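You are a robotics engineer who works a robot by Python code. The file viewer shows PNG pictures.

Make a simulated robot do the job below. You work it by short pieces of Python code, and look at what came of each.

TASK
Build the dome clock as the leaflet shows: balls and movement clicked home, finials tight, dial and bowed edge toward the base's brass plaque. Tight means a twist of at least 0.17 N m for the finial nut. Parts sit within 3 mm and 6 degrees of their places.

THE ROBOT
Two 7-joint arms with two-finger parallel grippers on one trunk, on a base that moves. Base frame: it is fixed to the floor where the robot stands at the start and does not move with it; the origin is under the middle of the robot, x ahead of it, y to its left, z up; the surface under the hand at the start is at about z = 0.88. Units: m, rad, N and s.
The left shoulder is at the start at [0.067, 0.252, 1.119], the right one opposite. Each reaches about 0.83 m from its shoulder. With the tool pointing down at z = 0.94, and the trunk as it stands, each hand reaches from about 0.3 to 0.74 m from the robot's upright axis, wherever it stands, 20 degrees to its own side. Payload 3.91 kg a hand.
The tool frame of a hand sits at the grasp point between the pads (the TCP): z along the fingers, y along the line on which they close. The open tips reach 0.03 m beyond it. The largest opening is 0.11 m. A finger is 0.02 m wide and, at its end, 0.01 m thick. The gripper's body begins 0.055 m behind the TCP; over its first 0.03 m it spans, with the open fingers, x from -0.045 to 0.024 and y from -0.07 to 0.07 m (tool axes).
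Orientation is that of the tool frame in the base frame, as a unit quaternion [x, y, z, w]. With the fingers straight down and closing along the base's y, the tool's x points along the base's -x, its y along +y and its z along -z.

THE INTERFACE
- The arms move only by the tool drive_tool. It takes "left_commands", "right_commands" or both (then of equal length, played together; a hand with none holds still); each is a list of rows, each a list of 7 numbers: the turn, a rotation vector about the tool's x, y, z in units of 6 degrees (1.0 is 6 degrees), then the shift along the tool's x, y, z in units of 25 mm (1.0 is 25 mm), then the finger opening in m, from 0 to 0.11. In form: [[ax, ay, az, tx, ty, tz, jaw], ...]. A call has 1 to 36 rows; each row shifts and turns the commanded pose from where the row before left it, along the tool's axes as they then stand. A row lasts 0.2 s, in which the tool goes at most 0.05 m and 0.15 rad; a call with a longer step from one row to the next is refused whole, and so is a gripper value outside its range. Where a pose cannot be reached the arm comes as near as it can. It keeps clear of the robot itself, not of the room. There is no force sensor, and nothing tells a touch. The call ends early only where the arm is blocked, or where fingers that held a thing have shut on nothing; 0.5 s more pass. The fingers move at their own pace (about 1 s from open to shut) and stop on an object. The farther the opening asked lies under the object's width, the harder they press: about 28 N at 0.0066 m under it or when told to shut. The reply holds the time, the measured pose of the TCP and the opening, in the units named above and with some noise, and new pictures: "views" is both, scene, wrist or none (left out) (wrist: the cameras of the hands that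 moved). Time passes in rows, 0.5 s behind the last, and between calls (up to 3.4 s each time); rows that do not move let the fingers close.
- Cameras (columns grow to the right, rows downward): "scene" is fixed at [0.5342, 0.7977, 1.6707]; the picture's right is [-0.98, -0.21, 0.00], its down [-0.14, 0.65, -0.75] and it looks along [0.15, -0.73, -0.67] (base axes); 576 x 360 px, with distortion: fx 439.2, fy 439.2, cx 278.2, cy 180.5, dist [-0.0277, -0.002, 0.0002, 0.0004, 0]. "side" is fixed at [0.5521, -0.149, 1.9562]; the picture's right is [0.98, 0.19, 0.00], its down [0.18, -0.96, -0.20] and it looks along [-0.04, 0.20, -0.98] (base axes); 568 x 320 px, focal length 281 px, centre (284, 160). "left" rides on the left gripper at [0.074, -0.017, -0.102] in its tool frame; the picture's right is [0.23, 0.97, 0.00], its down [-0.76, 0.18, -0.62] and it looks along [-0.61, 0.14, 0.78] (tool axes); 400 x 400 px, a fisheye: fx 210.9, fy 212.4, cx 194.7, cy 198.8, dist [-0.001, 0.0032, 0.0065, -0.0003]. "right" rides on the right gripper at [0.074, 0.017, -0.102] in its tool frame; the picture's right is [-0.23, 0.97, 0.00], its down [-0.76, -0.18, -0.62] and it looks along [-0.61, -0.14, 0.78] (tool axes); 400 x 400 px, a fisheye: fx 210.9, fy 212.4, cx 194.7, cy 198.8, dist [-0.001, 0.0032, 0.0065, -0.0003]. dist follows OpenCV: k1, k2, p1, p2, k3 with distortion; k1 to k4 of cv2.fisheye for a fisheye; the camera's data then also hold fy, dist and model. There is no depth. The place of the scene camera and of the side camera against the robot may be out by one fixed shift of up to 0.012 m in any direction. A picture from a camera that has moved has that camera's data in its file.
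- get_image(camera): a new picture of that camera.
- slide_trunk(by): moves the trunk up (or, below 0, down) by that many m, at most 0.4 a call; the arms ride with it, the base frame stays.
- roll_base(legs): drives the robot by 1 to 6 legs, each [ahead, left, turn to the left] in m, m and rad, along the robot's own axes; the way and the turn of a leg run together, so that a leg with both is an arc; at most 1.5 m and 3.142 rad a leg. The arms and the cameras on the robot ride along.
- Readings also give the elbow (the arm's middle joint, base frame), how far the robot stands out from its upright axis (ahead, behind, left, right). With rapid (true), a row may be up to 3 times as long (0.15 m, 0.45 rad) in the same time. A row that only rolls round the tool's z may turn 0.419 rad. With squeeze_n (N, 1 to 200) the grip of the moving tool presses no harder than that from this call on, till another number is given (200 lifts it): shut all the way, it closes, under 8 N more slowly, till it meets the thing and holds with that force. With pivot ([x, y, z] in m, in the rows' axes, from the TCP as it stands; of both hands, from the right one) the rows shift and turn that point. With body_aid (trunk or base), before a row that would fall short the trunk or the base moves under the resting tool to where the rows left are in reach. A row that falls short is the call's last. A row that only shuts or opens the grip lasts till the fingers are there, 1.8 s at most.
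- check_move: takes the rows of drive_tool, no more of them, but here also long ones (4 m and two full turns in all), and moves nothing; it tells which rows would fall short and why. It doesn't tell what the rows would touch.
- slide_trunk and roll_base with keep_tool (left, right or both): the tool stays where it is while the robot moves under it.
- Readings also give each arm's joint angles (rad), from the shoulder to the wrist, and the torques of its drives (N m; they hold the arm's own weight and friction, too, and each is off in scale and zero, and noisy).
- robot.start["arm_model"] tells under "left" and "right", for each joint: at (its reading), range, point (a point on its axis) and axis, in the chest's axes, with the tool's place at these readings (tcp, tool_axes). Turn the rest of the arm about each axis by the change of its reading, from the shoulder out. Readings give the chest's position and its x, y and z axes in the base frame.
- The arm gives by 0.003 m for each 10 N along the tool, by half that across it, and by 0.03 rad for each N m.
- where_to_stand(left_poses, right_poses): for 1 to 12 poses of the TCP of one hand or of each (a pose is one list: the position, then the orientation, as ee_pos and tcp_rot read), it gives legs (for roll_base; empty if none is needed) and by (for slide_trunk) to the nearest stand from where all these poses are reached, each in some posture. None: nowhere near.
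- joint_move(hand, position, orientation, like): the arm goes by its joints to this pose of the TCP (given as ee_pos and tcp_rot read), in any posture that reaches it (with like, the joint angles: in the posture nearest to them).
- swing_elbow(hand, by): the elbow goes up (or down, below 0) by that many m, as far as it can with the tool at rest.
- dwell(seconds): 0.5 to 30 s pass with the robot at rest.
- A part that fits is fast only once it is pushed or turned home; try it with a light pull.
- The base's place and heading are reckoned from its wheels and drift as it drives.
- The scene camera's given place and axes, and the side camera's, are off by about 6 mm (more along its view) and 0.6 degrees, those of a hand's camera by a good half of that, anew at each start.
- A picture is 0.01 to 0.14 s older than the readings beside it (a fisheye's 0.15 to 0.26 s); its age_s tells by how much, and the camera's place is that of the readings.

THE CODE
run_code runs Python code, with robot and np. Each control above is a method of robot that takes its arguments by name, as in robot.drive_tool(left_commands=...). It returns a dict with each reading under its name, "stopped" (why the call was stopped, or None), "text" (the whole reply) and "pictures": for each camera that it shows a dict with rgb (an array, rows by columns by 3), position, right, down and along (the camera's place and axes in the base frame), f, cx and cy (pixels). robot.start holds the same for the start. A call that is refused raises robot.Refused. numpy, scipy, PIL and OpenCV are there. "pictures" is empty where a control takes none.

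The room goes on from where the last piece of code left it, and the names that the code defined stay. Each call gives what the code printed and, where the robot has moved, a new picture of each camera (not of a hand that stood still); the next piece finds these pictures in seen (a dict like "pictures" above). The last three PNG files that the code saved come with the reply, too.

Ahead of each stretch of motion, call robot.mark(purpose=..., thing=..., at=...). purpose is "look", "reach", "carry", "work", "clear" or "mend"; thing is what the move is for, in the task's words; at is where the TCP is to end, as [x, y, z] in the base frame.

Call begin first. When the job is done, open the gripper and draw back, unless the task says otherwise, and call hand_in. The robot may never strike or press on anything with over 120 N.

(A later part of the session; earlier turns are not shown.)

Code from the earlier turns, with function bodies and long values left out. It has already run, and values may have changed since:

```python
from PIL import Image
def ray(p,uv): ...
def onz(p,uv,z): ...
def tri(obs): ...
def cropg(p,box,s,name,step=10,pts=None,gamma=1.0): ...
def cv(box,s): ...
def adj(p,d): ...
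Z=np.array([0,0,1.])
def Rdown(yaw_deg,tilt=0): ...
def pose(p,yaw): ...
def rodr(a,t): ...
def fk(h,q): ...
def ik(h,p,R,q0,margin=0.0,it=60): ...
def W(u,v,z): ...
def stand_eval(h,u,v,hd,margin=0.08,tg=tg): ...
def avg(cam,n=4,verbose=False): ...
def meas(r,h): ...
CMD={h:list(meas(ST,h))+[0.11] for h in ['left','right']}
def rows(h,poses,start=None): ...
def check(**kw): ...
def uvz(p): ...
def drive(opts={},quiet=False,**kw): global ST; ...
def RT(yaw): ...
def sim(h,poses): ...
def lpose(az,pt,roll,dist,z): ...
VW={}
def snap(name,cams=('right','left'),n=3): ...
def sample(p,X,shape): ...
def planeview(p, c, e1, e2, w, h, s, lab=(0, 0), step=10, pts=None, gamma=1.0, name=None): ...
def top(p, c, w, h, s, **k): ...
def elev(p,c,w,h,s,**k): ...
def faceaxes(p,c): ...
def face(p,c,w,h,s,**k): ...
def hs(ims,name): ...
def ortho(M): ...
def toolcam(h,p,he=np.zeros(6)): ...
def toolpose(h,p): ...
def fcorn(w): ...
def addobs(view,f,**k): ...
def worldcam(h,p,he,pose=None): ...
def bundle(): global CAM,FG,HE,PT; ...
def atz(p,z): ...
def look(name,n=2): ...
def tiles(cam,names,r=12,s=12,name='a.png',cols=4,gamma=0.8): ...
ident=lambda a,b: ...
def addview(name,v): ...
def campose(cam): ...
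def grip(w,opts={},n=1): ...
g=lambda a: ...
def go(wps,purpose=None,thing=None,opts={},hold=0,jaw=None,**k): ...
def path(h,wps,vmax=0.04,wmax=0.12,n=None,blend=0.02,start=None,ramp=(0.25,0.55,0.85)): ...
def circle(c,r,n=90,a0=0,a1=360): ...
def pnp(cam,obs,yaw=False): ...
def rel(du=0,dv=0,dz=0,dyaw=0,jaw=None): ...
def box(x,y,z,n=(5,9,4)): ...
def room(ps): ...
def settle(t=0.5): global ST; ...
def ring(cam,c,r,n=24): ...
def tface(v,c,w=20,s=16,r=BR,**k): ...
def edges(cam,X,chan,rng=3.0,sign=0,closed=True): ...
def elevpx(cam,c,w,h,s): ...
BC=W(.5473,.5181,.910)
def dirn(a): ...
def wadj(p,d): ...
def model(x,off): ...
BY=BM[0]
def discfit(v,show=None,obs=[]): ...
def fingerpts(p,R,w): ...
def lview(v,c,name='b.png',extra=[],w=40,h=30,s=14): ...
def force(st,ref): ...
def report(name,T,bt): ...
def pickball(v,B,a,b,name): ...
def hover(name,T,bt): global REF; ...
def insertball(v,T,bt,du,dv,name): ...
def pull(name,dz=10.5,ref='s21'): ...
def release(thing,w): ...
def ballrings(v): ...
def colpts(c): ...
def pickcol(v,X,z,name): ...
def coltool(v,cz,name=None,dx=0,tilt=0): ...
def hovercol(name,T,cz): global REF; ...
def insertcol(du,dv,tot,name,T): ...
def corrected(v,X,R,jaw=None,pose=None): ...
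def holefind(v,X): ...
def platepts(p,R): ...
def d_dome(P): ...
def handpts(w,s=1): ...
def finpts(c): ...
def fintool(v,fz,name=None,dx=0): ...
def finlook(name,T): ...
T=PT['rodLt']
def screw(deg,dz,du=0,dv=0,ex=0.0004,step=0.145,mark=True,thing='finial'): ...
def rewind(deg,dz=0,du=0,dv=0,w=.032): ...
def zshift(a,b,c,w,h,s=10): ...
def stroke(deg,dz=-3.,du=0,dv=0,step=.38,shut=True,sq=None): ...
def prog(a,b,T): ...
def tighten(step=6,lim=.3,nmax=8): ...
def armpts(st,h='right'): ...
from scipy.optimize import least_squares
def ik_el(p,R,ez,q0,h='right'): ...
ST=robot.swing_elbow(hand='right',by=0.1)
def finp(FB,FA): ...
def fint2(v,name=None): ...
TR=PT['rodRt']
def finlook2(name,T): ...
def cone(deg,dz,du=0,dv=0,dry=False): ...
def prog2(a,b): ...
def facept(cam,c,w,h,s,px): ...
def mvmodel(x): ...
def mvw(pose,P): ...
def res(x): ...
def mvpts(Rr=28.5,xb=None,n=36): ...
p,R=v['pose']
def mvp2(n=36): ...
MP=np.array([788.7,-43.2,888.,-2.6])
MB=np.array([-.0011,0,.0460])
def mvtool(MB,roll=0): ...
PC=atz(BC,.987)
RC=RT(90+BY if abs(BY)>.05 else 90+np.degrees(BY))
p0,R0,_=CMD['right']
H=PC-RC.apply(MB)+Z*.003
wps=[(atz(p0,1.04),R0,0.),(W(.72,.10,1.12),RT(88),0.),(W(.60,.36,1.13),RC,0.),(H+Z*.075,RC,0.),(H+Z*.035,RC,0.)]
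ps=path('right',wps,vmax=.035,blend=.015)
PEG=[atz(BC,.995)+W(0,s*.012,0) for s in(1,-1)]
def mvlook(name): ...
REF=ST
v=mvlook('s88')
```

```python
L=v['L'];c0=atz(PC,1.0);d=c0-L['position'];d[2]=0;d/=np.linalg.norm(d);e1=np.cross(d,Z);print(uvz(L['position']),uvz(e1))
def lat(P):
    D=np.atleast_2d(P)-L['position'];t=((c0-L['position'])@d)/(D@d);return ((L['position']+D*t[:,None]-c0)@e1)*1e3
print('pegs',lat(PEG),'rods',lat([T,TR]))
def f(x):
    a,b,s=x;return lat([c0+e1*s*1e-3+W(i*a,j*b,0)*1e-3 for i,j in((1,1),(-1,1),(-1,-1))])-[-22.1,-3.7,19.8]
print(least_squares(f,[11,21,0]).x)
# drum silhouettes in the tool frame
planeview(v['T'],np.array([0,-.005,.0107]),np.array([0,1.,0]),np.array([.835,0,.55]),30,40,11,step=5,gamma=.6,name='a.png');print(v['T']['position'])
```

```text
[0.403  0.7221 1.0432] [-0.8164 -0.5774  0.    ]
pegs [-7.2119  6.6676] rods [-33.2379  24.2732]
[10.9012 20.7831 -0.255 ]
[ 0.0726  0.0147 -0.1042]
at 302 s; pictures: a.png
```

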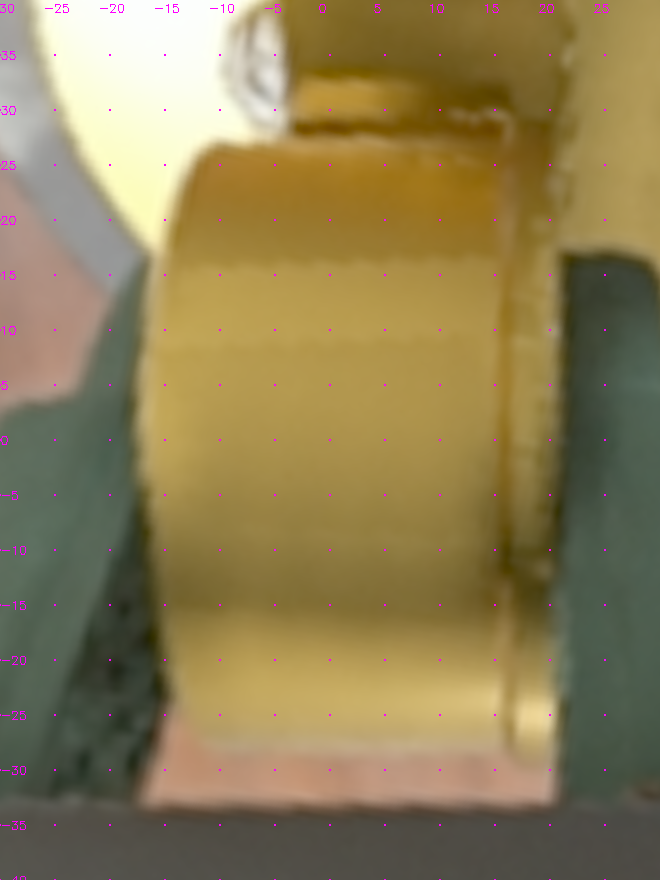

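```python
go([rel(-1.4,.5,-1,dyaw=-.2),rel(-1.4,.5,-9,dyaw=-.2)],'carry','movement',vmax=.002,blend=.0003,ramp=(1,));settle();print(force(ST,REF))
def mvl2(name):
    v=look(name,n=3);print('kin',np.round(uvz(v['pose'][0]+v['pose'][1].apply(MB)-PC)*1e3,2),'F',force(ST,REF))
    hs([top(v['R'],atz(BC,(v['pose'][0]+v['pose'][1].apply(MB))[2])-W(0,.03,0),26,36,10,step=5,gamma=.7),elev(v['L'],atz(PC,1.0),30,22,17,step=5,gamma=.8)],'a.png');return v
v=mvl2('s89')
```

```text
right t 303.1 stop None uvz [0.5483 0.5172 1.036 ] err mm [ 1.4  1.4 -1.5] deg [ 0.19 -0.13  0.21] jaw 0.0296 
  q [2.021, 0.002, -1.895, 1.239, 1.871, -1.335, -0.056] tau [22.8, 1.98, 7.9, -1.11, 0.15, 0.08, 0.01] elbow [0.4998 0.2191 1.2873] chest [0.1951, 0.2674, 1.2362]
settled err mm [ 1.3  1.1 -1.6] jaw 0.0296 tau [22.06, 1.54, 7.06, -1.06, 0.4, -0.26, 0.0]
[2.3 1.6 1.8]
s89 cam-pose err [ 0.3  2.  -2.7] [ 0.17 -0.22  0.29] left cam moved [-0.5 -1.4 -2. ] [-0.02  0.08 -0.03] left ee [-1.8  0.7 -2.2]
kin [0.62 0.49 2.35] F [2.3 1.6 1.8]
at 304 s; pictures: scene, right, side, a.png
```

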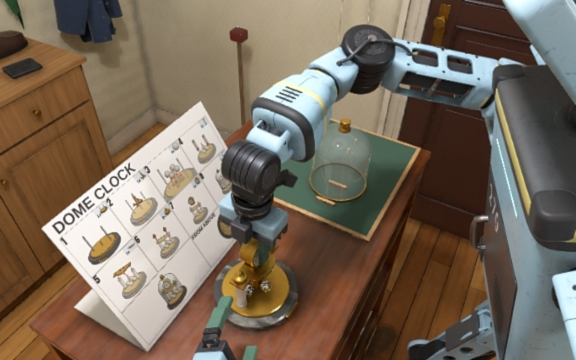

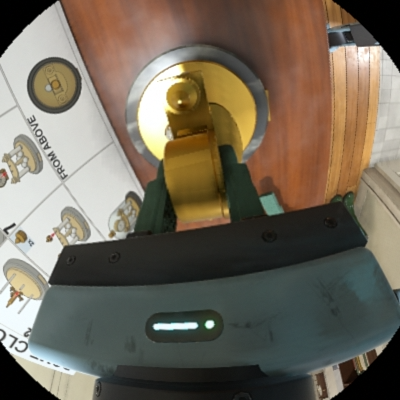

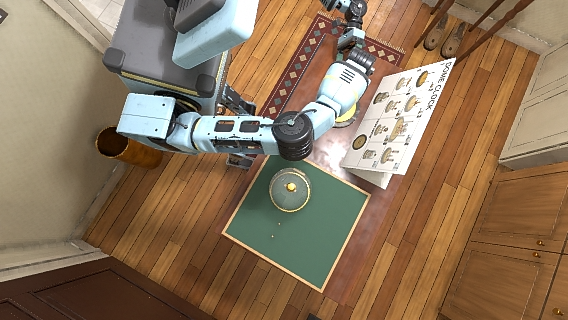

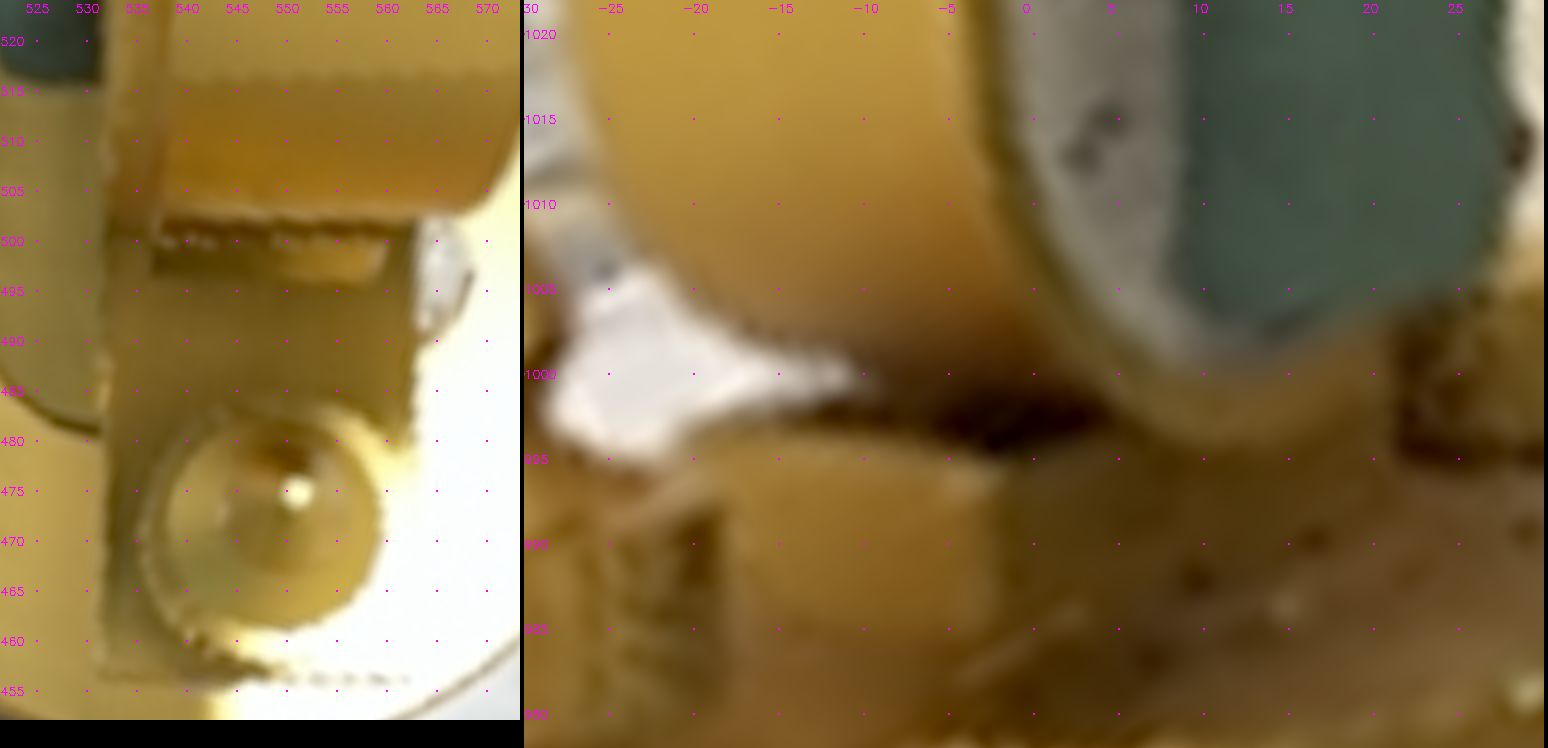

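```python
robot.mark(purpose='work',thing='movement',at=[round(float(x),4) for x in rel(.7,.5,-2)[0]])
for i,(du,dv,dz) in enumerate([(.7,.5,-6),(0,0,-5),(0,0,-4)]):
    r=drive(right=path('right',[rel(du,dv,dz)],n=2,ramp=(1,)),quiet=True);p,R=meas(r,'right');F=force(r,REF)
    print(i,np.round(uvz(p+R.apply(MB)-PC)*1e3,1),F,r['stopped'],r['right_gripper_width'])
    if r['stopped'] or F[2]>24: break
v=mvl2('s90')
print(zshift(VW['s89']['L'],v['L'],atz(PC,1.005)-e1*.012,14,14),zshift(VW['s89']['L'],v['L'],atz(T,.995),14,14))
```

```text
0 [ 0.4 -1.2  0.1] [-0.  -1.4 11.8] None 0.0296
1 [ 0.3 -1.2  0.1] [-0.4 -2.2 23.4] None 0.0296
2 [0.8 0.9 0.1] [-1.1 -2.6 28.5] None 0.0296
s90 cam-pose err [ 0.1  2.3 10.1] [ 0.38 -0.05  0.2 ] left cam moved [-2.3 -1.3 -2.1] [0.04 0.   0.06] left ee [-2.5 -2.  -1.8]
kin [ 0.65  1.42 -0.14] F [-1.1 -2.6 28.5]
[-2.32 -0.49] [-1.72  0.18]
at 305 s; pictures: scene, side, a.png
```

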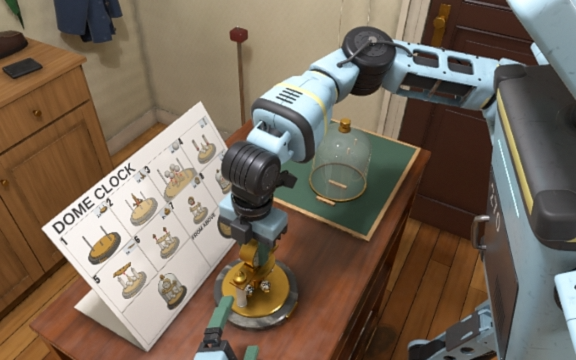

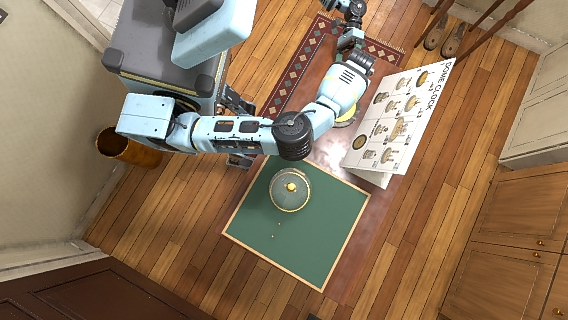

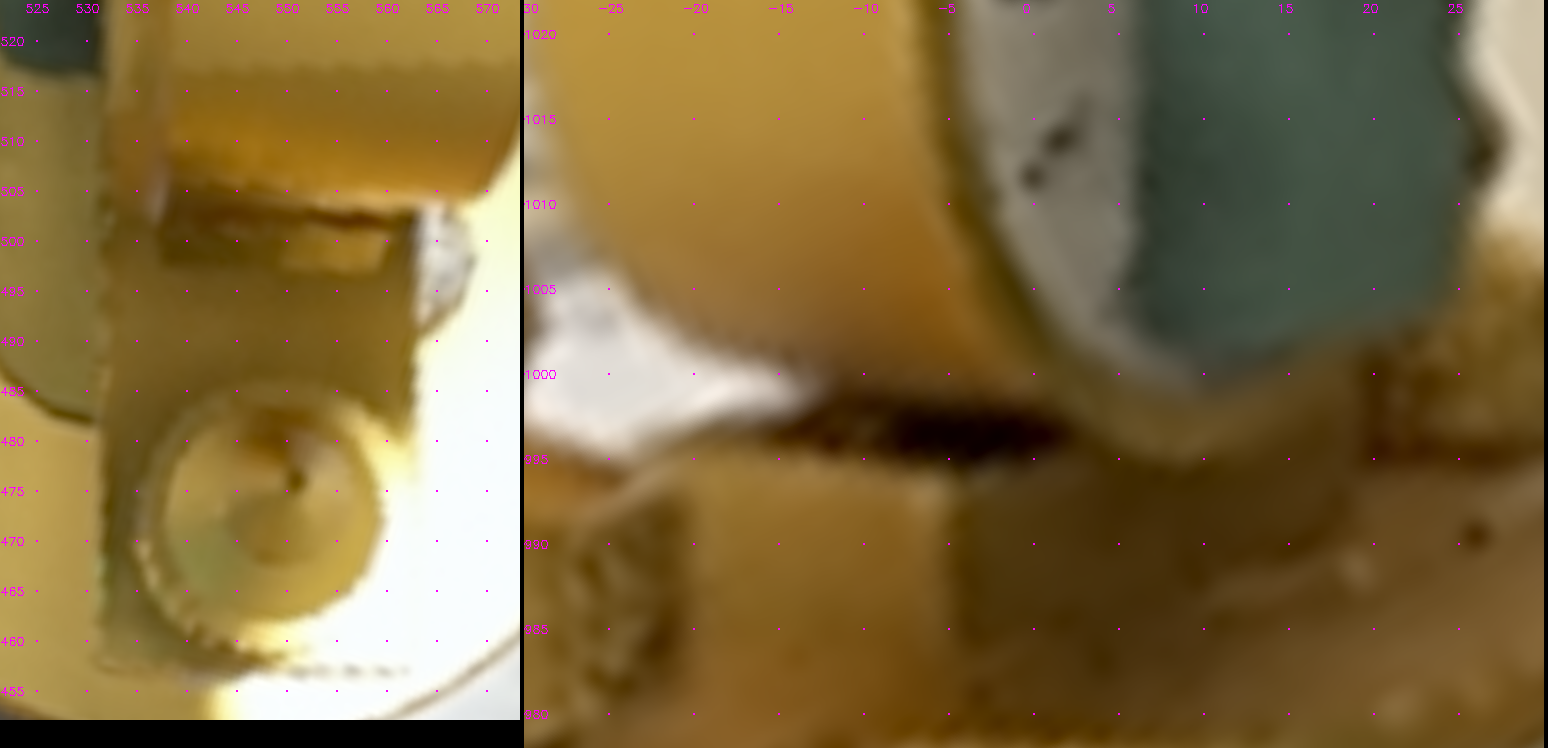

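```python
go([rel(0,-.5,17.5)],'work','movement',n=4,ramp=(1,));settle()
v=mvl2('s91')
print(zshift(VW['s90']['L'],v['L'],atz(PC,1.005)-e1*.012,14,14),zshift(VW['s90']['L'],v['L'],atz(T,.995),14,14))
```

```text
right t 306.8 stop None uvz [0.5484 0.517  1.0375] err mm [ 0.8  1.2 -2.5] deg [0.23 0.12 0.21] jaw 0.0296 
  q [2.018, 0.007, -1.881, 1.239, 1.862, -1.347, -0.056] tau [22.66, 2.86, 7.9, -2.06, -0.22, -0.13, -0.06] elbow [0.5006 0.2157 1.2855] chest [0.1946, 0.2679, 1.2355]
settled err mm [ 0.8  1.2 -2.5] jaw 0.0296 tau [23.39, 1.54, 7.61, -1.99, -0.18, 0.02, -0.02]
s91 cam-pose err [ 0.8  2.8 -2.6] [0.1  0.03 0.25] left cam moved [-0.5 -0.5 -0.5] [ 0.03 -0.05 -0.06] left ee [-1.   0.5 -1.1]
kin [1.04 0.91 4.46] F [-0.6  0.2  0.3]
[2.17 3.96] [ 1.47 -1.02]
at 307 s; pictures: scene, right, side, a.png
```

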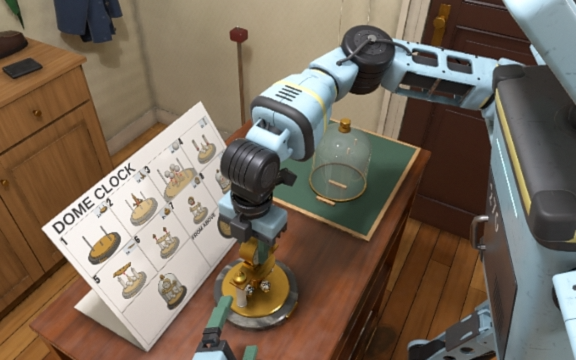

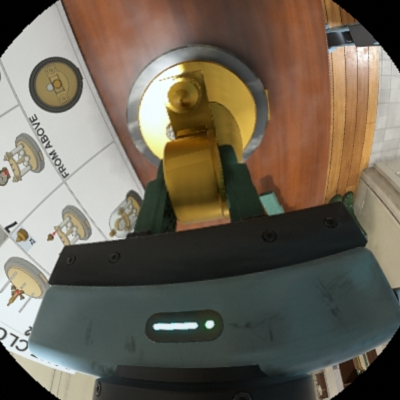

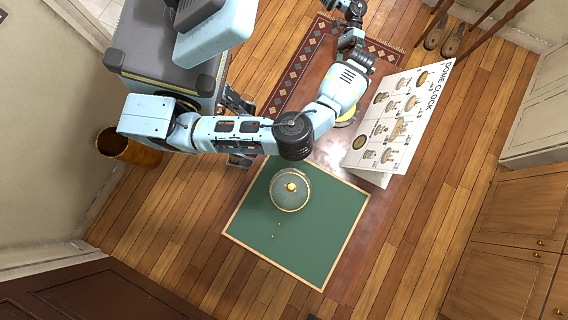

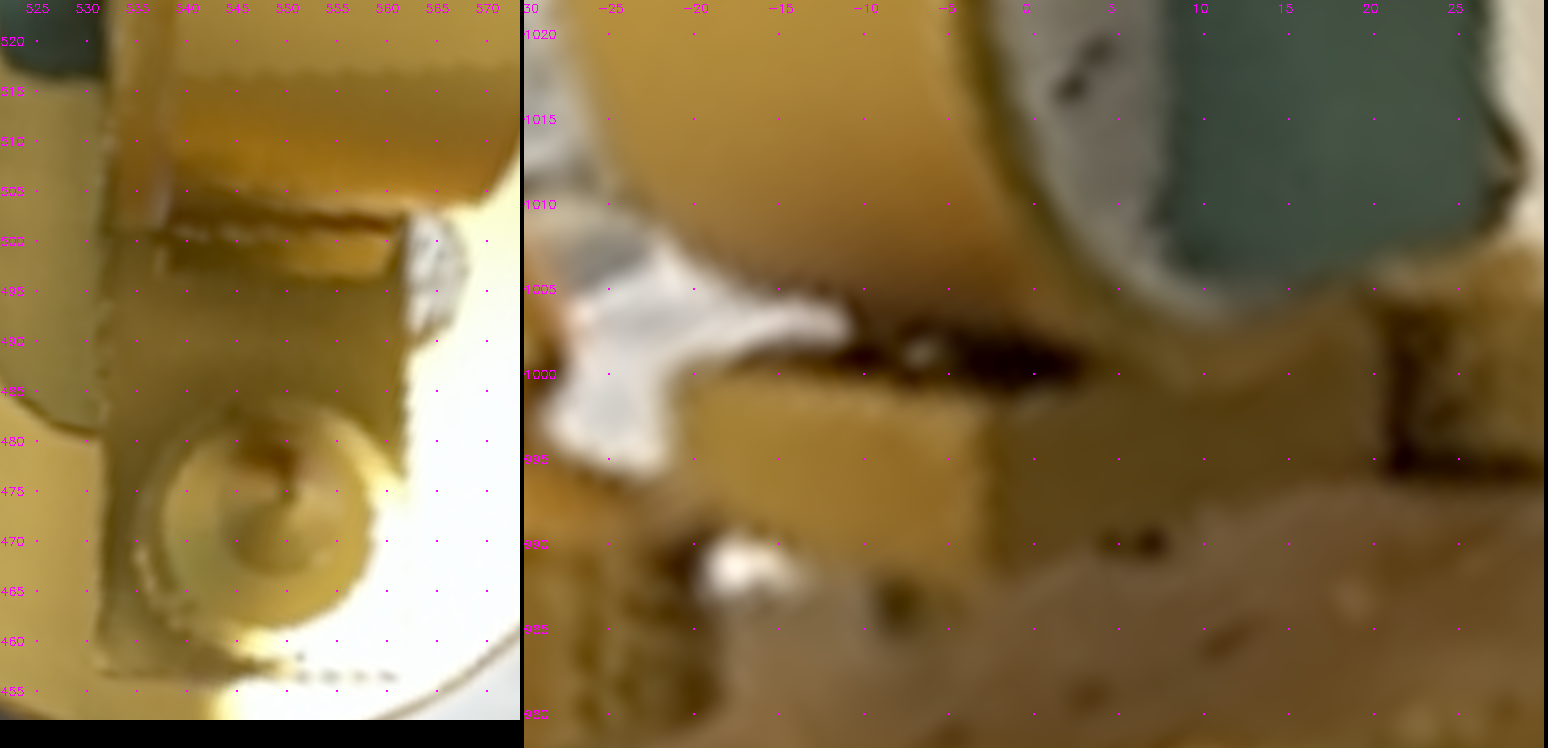

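```python
def mvh(name,ref='s88'):
    v=look(name,n=4);A=VW['s89']['L']
    m=zshift(A,v['L'],atz(PC,1.03)-e1*.012,17,24);f=zshift(A,v['L'],atz(T,.995),14,14);g=zshift(A,v['L'],atz(PC,.972),22,8)
    print('  move',m,'finial',f,'plate',g,'rel to s89',np.round(m-g,2),'kin',np.round(uvz(v['pose'][0]+v['pose'][1].apply(MB)-PC)*1e3,1),'F',force(ST,REF));return v
A=VW['s89']['L']
for k in ['s90']: print(k,zshift(A,VW[k]['L'],atz(PC,1.03)-e1*.012,17,24),zshift(A,VW[k]['L'],atz(PC,.972),22,8))
go([rel(0,0,9)],'mend','movement',n=2,ramp=(1,))
v=look('s92',n=3);elev(v['L'],atz(PC,1.0),30,22,17,step=5,gamma=.8,name='b.png')
go([rel(-.2,0,-15)],'mend','movement',n=5,ramp=(1,));v=mvh('s93')
for k,dz in (('s94',-7),('s95',-6),('s96',-5)):
    r=go([rel(0,0,dz)],'work','movement',n=2,ramp=(1,));v=mvh(k)
    if r['stopped']: break
hs([elev(VW[k]['L'],atz(PC,1.0),28,22,15,step=5,gamma=.7) for k in ('s93',k)],'a.png')
```

```text
s90 [-2.18 -0.45] [-1.52  0.4 ]
right t 308.3 stop None uvz [0.5485 0.5167 1.0471] err mm [ 0.9  0.9 -1.9] deg [0.16 0.03 0.21] jaw 0.0296 
  q [2.039, 0.003, -1.892, 1.236, 1.888, -1.347, -0.063] tau [22.96, 1.58, 8.25, -2.06, 0.03, 0.07, 0.02] elbow [0.499  0.2189 1.297 ] chest [0.1944, 0.2678, 1.2357]
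s92 cam-pose err [ 1.6  3.2 -3.6] [ 0.13 -0.1   0.33] left cam moved [-0.5 -0.5 -0.9] [ 0.03 -0.02 -0.06] left ee [-1.7  0.6 -1.2]
right t 309.5 stop None uvz [0.548  0.5161 1.0343] err mm [0.6 0.3 0.3] deg [0.16 0.03 0.21] jaw 0.0296 
  q [2.016, 0.0, -1.899, 1.234, 1.871, -1.332, -0.059] tau [21.03, 1.19, 6.82, -1.77, -0.07, 0.04, -0.02] elbow [0.4965 0.2186 1.2874] chest [0.1938, 0.2673, 1.2357]
s93 cam-pose err [ 0.8  3.1 -0.1] [ 0.17 -0.03  0.24] left cam moved [-0.8 -0.6 -0.6] [ 0.04 -0.05 -0.05] left ee [-1.8  0.5 -0.9]
  move [-0.83  0.66] finial [-0.18 -0.04] plate [-0.13 -0.16] rel to s89 [-0.7   0.82] kin [0.8 0.7 1.1] F [-0.1  0.   3.9]
right t 310.1 stop None uvz [0.5475 0.5171 1.0336] err mm [0.1 1.3 6.6] deg [0.32 0.05 0.21] jaw 0.0296 
  q [2.011, 0.002, -1.897, 1.234, 1.868, -1.33, -0.061] tau [13.54, 0.58, 2.79, -0.63, -0.42, 0.01, -0.04] elbow [0.4967 0.2203 1.2861] chest [0.1936, 0.2675, 1.2365]
s94 cam-pose err [0.6 2.8 4.7] [0.27 0.05 0.27] left cam moved [-2.  -0.1 -0.9] [-0.07  0.05  0.02] left ee [-1.5 -1.  -1.5]
  move [-1.41 -1.58] finial [-0.97 -0.7 ] plate [-0.79 -0.66] rel to s89 [-0.62 -0.92] kin [ 0.4  1.1 -0.3] F [-1.6  0.  18.9]
right t 310.7 stop None uvz [0.5475 0.5171 1.0336] err mm [ 0.1  1.3 12.6] deg [ 0.41 -0.02  0.37] jaw 0.0296 
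  q [2.007, 0.0, -1.894, 1.227, 1.866, -1.332, -0.063] tau [7.42, 0.25, -0.51, 0.73, -0.5, 0.43, 0.02] elbow [0.503  0.2186 1.2851] chest [0.1921, 0.2677, 1.2359]
s95 cam-pose err [ 0.6  2.8 10.7] [0.31 0.04 0.25] left cam moved [-2.8 -2.4 -1. ] [ 0.05  0.   -0.07] left ee [-1.8 -1.1 -0.1]
  move [-2.05 -0.81] finial [-1.55  0.01] plate [-1.43  0.15] rel to s89 [-0.62 -0.96] kin [ 0.4  1.1 -0.3] F [-2.1 -2.2 32.3]
right t 311.5 stop None uvz [0.5494 0.5166 1.0245] err mm [2.  0.8 8.5] deg [0.57 0.01 0.37] jaw 0.0295 
  q [1.997, 0.002, -1.899, 1.23, 1.854, -1.319, -0.059] tau [12.07, 0.02, 0.84, -0.25, -0.59, 0.23, 0.15] elbow [0.503  0.2203 1.2778] chest [0.193, 0.2678, 1.2361]
s96 cam-pose err [0.3 3.2 8.3] [0.49 0.03 0.18] left cam moved [-2.6 -2.  -1. ] [ 0.04  0.   -0.06] left ee [-1.6 -0.8 -0.1]
  move [-2.34 -0.46] finial [-1.74  0.29] plate [-1.58  0.54] rel to s89 [-0.76 -1.  ] kin [ 1.2  1.2 -8.6] F [-2.6 -1.1 24.7]
at 312 s; pictures: scene, right, side, b.png, a.png
```

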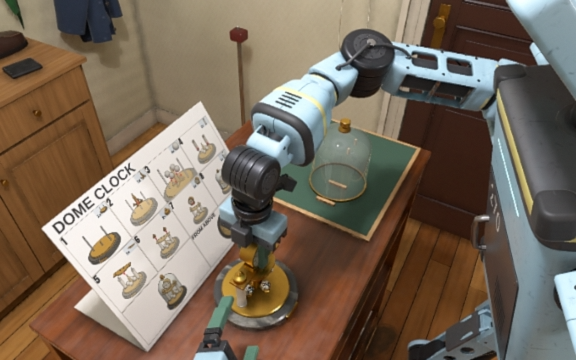

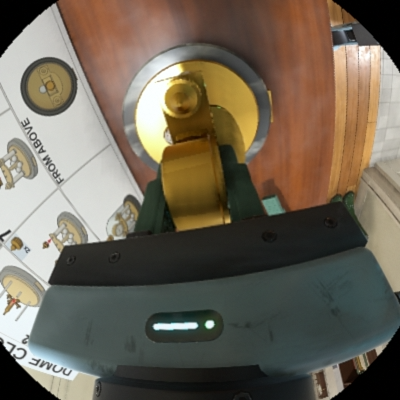

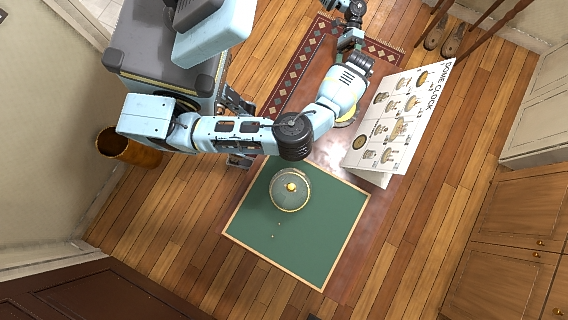

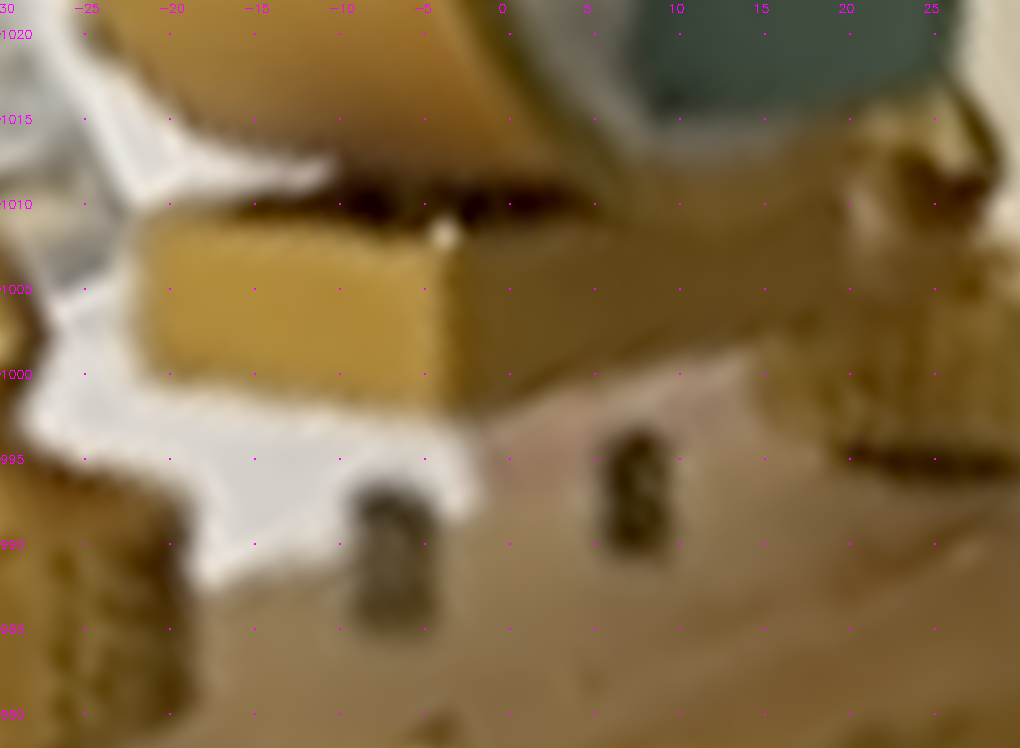

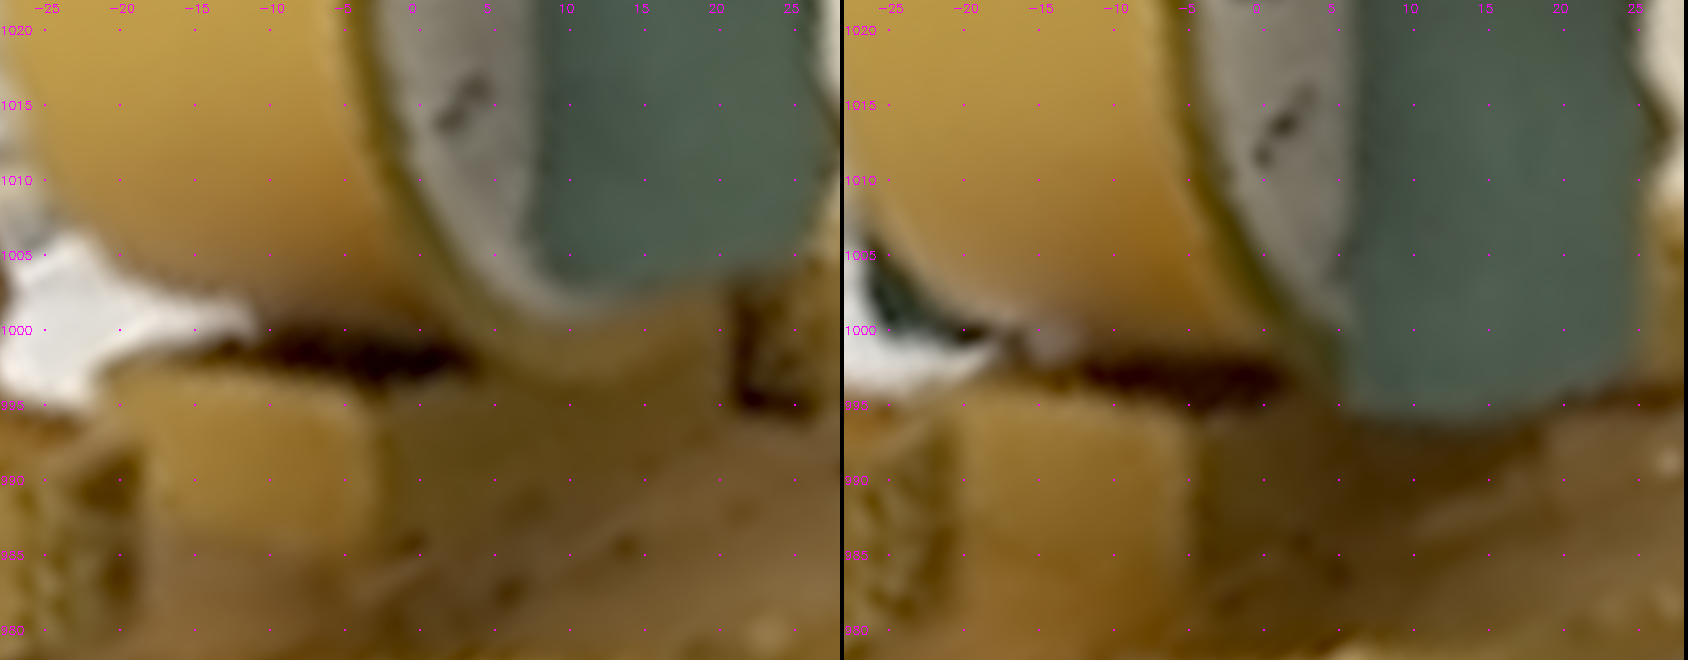

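```python
go([rel(0,0,10.5)],'work','movement',n=3,ramp=(1,));v=mvh('s97')
for k in ('s98','s99'):
    if force(ST,REF)[2]<-3: break
    go([rel(0,0,1.7)],'work','movement',n=1,ramp=(1,));v=mvh(k)
hs([elev(w['L'],atz(PC,1.0),28,22,15,step=5,gamma=.7) for w in (VW['s96'],v)],'a.png')
```

```text
right t 312.5 stop None uvz [0.5493 0.5166 1.0245] err mm [ 2.   0.8 -2. ] deg [0.57 0.01 0.37] jaw 0.0299 
  q [1.998, 0.005, -1.897, 1.241, 1.85, -1.319, -0.052] tau [23.36, 3.1, 7.15, -1.91, -0.39, -0.37, 0.08] elbow [0.5012 0.2166 1.28  ] chest [0.1949, 0.269, 1.2351]
s97 cam-pose err [ 0.3  3.2 -2.1] [ 0.46 -0.    0.2 ] left cam moved [-1.2 -0.3  0.9] [-0.1  -0.09 -0.08] left ee [-0.8 -0.5  0.3]
  move [-0.74 -1.56] finial [-0.39 -0.51] plate [-0.08 -0.59] rel to s89 [-0.66 -0.97] kin [ 1.2  1.2 -8.5] F [-1.4  2.3  0.2]
right t 312.9 stop None uvz [0.5493 0.5166 1.0245] err mm [ 2.   0.8 -3.7] deg [0.57 0.01 0.37] jaw 0.0299 
  q [1.997, 0.005, -1.897, 1.241, 1.85, -1.319, -0.052] tau [24.78, 1.78, 8.45, -2.29, -0.37, -0.15, 0.12] elbow [0.5012 0.2166 1.28  ] chest [0.1949, 0.2689, 1.2353]
s98 cam-pose err [ 0.3  3.2 -3.8] [0.46 0.   0.2 ] left cam moved [-1.1 -0.3  0.9] [-0.09 -0.09 -0.08] left ee [-0.7 -0.5  0.4]
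  move [-0.45 -2.34] finial [-0.13 -1.27] plate [ 0.21 -1.39] rel to s89 [-0.66 -0.95] kin [ 1.2  1.2 -8.5] F [-1.2  1.1 -2.9]
right t 313.6 stop None uvz [0.5483 0.5166 1.0283] err mm [ 0.9  0.8 -1.6] deg [ 0.19 -0.13  0.21] jaw 0.0299 
  q [2.002, 0.003, -1.894, 1.234, 1.855, -1.332, -0.056] tau [23.28, 2.04, 7.14, -1.99, -0.32, -0.1, 0.02] elbow [0.4997 0.2179 1.2817] chest [0.1944, 0.2689, 1.2355]
s99 cam-pose err [ 0.   2.9 -2.6] [ 0.1  -0.1   0.36] left cam moved [-1.3 -0.6  0.7] [-0.1  -0.07 -0.09] left ee [-1.  -0.8  0.2]
  move [-0.55  0.68] finial [-0.02 -1.44] plate [ 0.27 -1.4 ] rel to s89 [-0.82  2.08] kin [ 0.6  0.8 -5.2] F [-1.2  0.9  1. ]
at 314 s; pictures: scene, right, side, a.png
```

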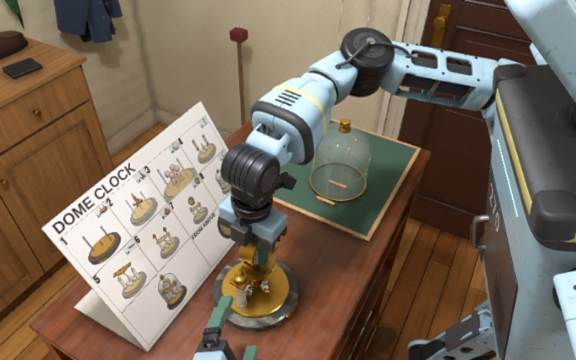

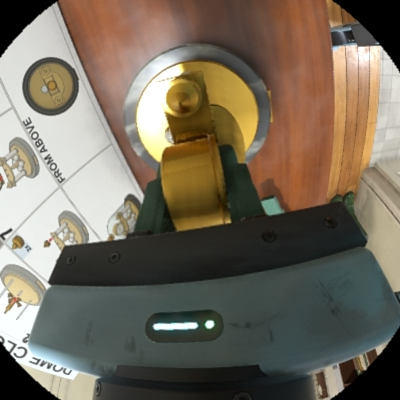

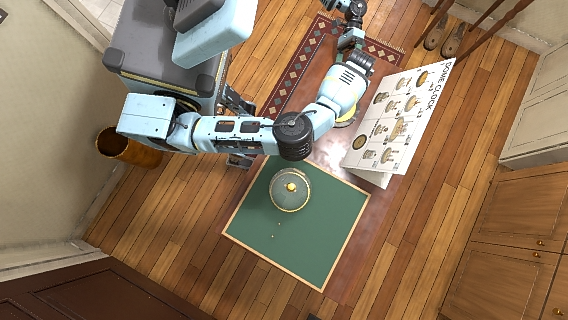

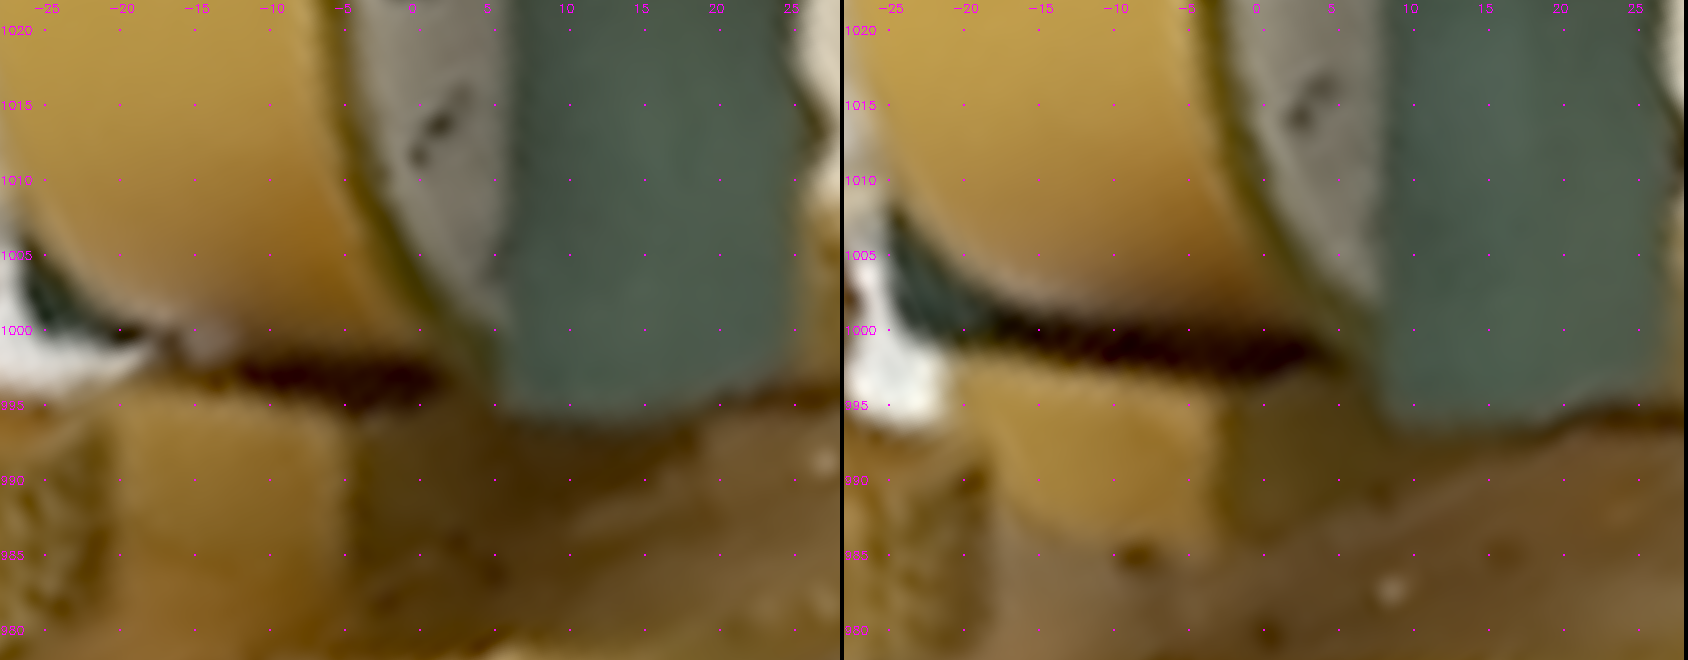

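```python
MB=np.array([-.0011,0,.0374])
def mvh(name):
    import io,contextlib
    with contextlib.redirect_stdout(io.StringIO()):
        F1=force(ST,REF);settle();v=look(name,n=3)
    A=VW['s97']['L'];m=zshift(A,v['L'],atz(PC,1.03)-e1*.012,17,24);g=zshift(A,v['L'],atz(PC,.972),22,8)
    print(name,'cmd',round(CMD['right'][0][2]*1e3,1),'rel to stop',np.round(m-g,2),'cam',g,'kin',np.round(uvz(v['pose'][0]+v['pose'][1].apply(MB)-PC)*1e3,1),'F',F1,force(ST,REF));v['h']=(m-g)[1];v['Fz']=(F1[2]+force(ST,REF)[2])/2;return v
go([rel(0,0,10)],'mend','movement',n=2,ramp=(1,))
go([rel(-.2,.2,-9)],'mend','movement',n=4,ramp=(1,));v=mvh('p0')
robot.mark(purpose='work',thing='movement',at=[round(float(x),4) for x in atz(CMD['right'][0],1.0244)])
for i in range(1,11):
    r=drive(right=[rel(0,0,-1.3)],quiet=True);v=mvh('p%d'%i)
    if r['stopped'] or (v['h']<.25 and v['Fz']>8): break
```

```text
right t 314.4 stop None uvz [0.5493 0.5173 1.0372] err mm [ 1.9  1.5 -2.7] deg [-0.07 -0.09  0.21] jaw 0.0299 
  q [2.014, 0.003, -1.881, 1.234, 1.861, -1.349, -0.058] tau [22.45, 1.59, 8.05, -1.71, -0.03, 0.12, 0.01] elbow [0.5005 0.2191 1.2874] chest [0.1949, 0.2688, 1.2354]
right t 315.4 stop None uvz [0.5489 0.518  1.027 ] err mm [ 1.7  2.  -3.9] deg [0.07 0.09 0.21] jaw 0.0299 
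  q [2.009, -0.002, -1.906, 1.234, 1.868, -1.325, -0.059] tau [23.11, 1.91, 7.93, -1.96, -0.1, -0.09, -0.02] elbow [0.499  0.2199 1.2843] chest [0.1937, 0.2682, 1.2368]
p0 cmd 1030.9 rel to stop [-0.12  4.23] cam [-0.04  0.38] kin [0.8 1.4 2.7] F [-0.1  0.7 -0.4] [-0.3  1.   0. ]
p1 cmd 1029.6 rel to stop [-0.12  2.55] cam [-0.03  0.43] kin [1.3 1.4 1.9] F [-0.2  0.3  1.2] [-0.1  0.3 -0.6]
p2 cmd 1028.3 rel to stop [-0.2   1.24] cam [-0.03  0.47] kin [1.4 1.2 0.3] F [0.1 0.  0.5] [0.3 0.3 0.1]
p3 cmd 1027.0 rel to stop [-0.18  0.84] cam [-0.19  0.52] kin [1.4 1.3 0. ] F [0.1 0.  2.7] [0.2 0.2 3.7]
p4 cmd 1025.7 rel to stop [ 0.12 -0.07] cam [-0.29  0.55] kin [ 1.3  1.4 -0.7] F [1.1 1.5 4.4] [-0.3  1.5  4.1]
p5 cmd 1024.4 rel to stop [ 0.07 -0.04] cam [-0.28  0.54] kin [ 1.3  1.4 -0.8] F [-0.6  1.8  6.8] [-0.4  1.8  6.3]
p6 cmd 1023.1 rel to stop [0.02 0.01] cam [-0.42  0.65] kin [ 1.3  1.4 -0.8] F [ 0.1  1.9 10.1] [-0.5  1.1 10.2]
at 321 s; pictures: scene, right, side
```

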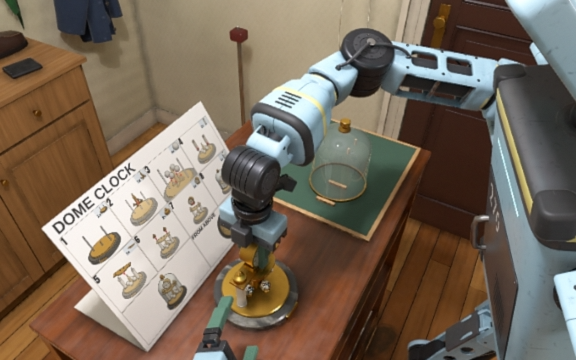

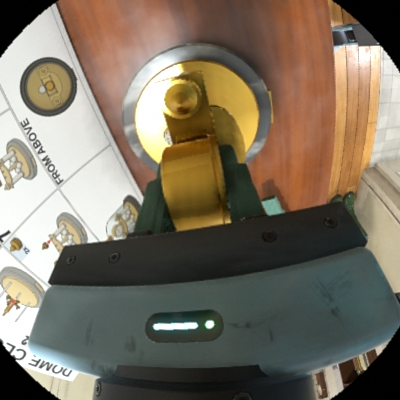

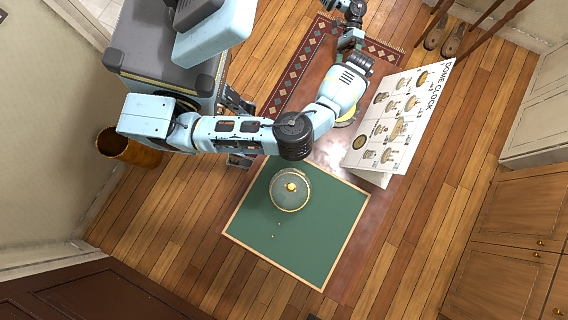

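```python
v=look('p7',n=8)
ims=[]
for k in ('s92','p0','p2','p7'):
    im=elev(VW[k]['L'],atz(PC,.990),26,14,16,step=0).astype(float);im=np.clip((im-20)*1.6,0,255).astype(np.uint8);ims.append(im)
Image.fromarray(np.vstack([np.hstack(ims[:2]),np.hstack(ims[2:])])).save('a.png')
elev(VW['s92']['L'],atz(PC,.985),65,30,13,step=5,gamma=.8,name='b.png');
ims=[top(VW[k]['R'],atz(BC,.987)-W(0,.022,0),22,12,20,step=0,gamma=.6) for k in ('p0','p2','p3','p7')]
Image.fromarray(np.vstack([np.hstack(ims[:2]),np.hstack(ims[2:])])).save('c.png')
```

```text
p7 cam-pose err [1.7 3.3 0.6] [ 0.26 -0.16  0.31] left cam moved [-1.7 -0.2 -1. ] [0.   0.11 0.02] left ee [-3.4  1.  -1.5]
at 321 s; pictures: a.png, b.png, c.png
```

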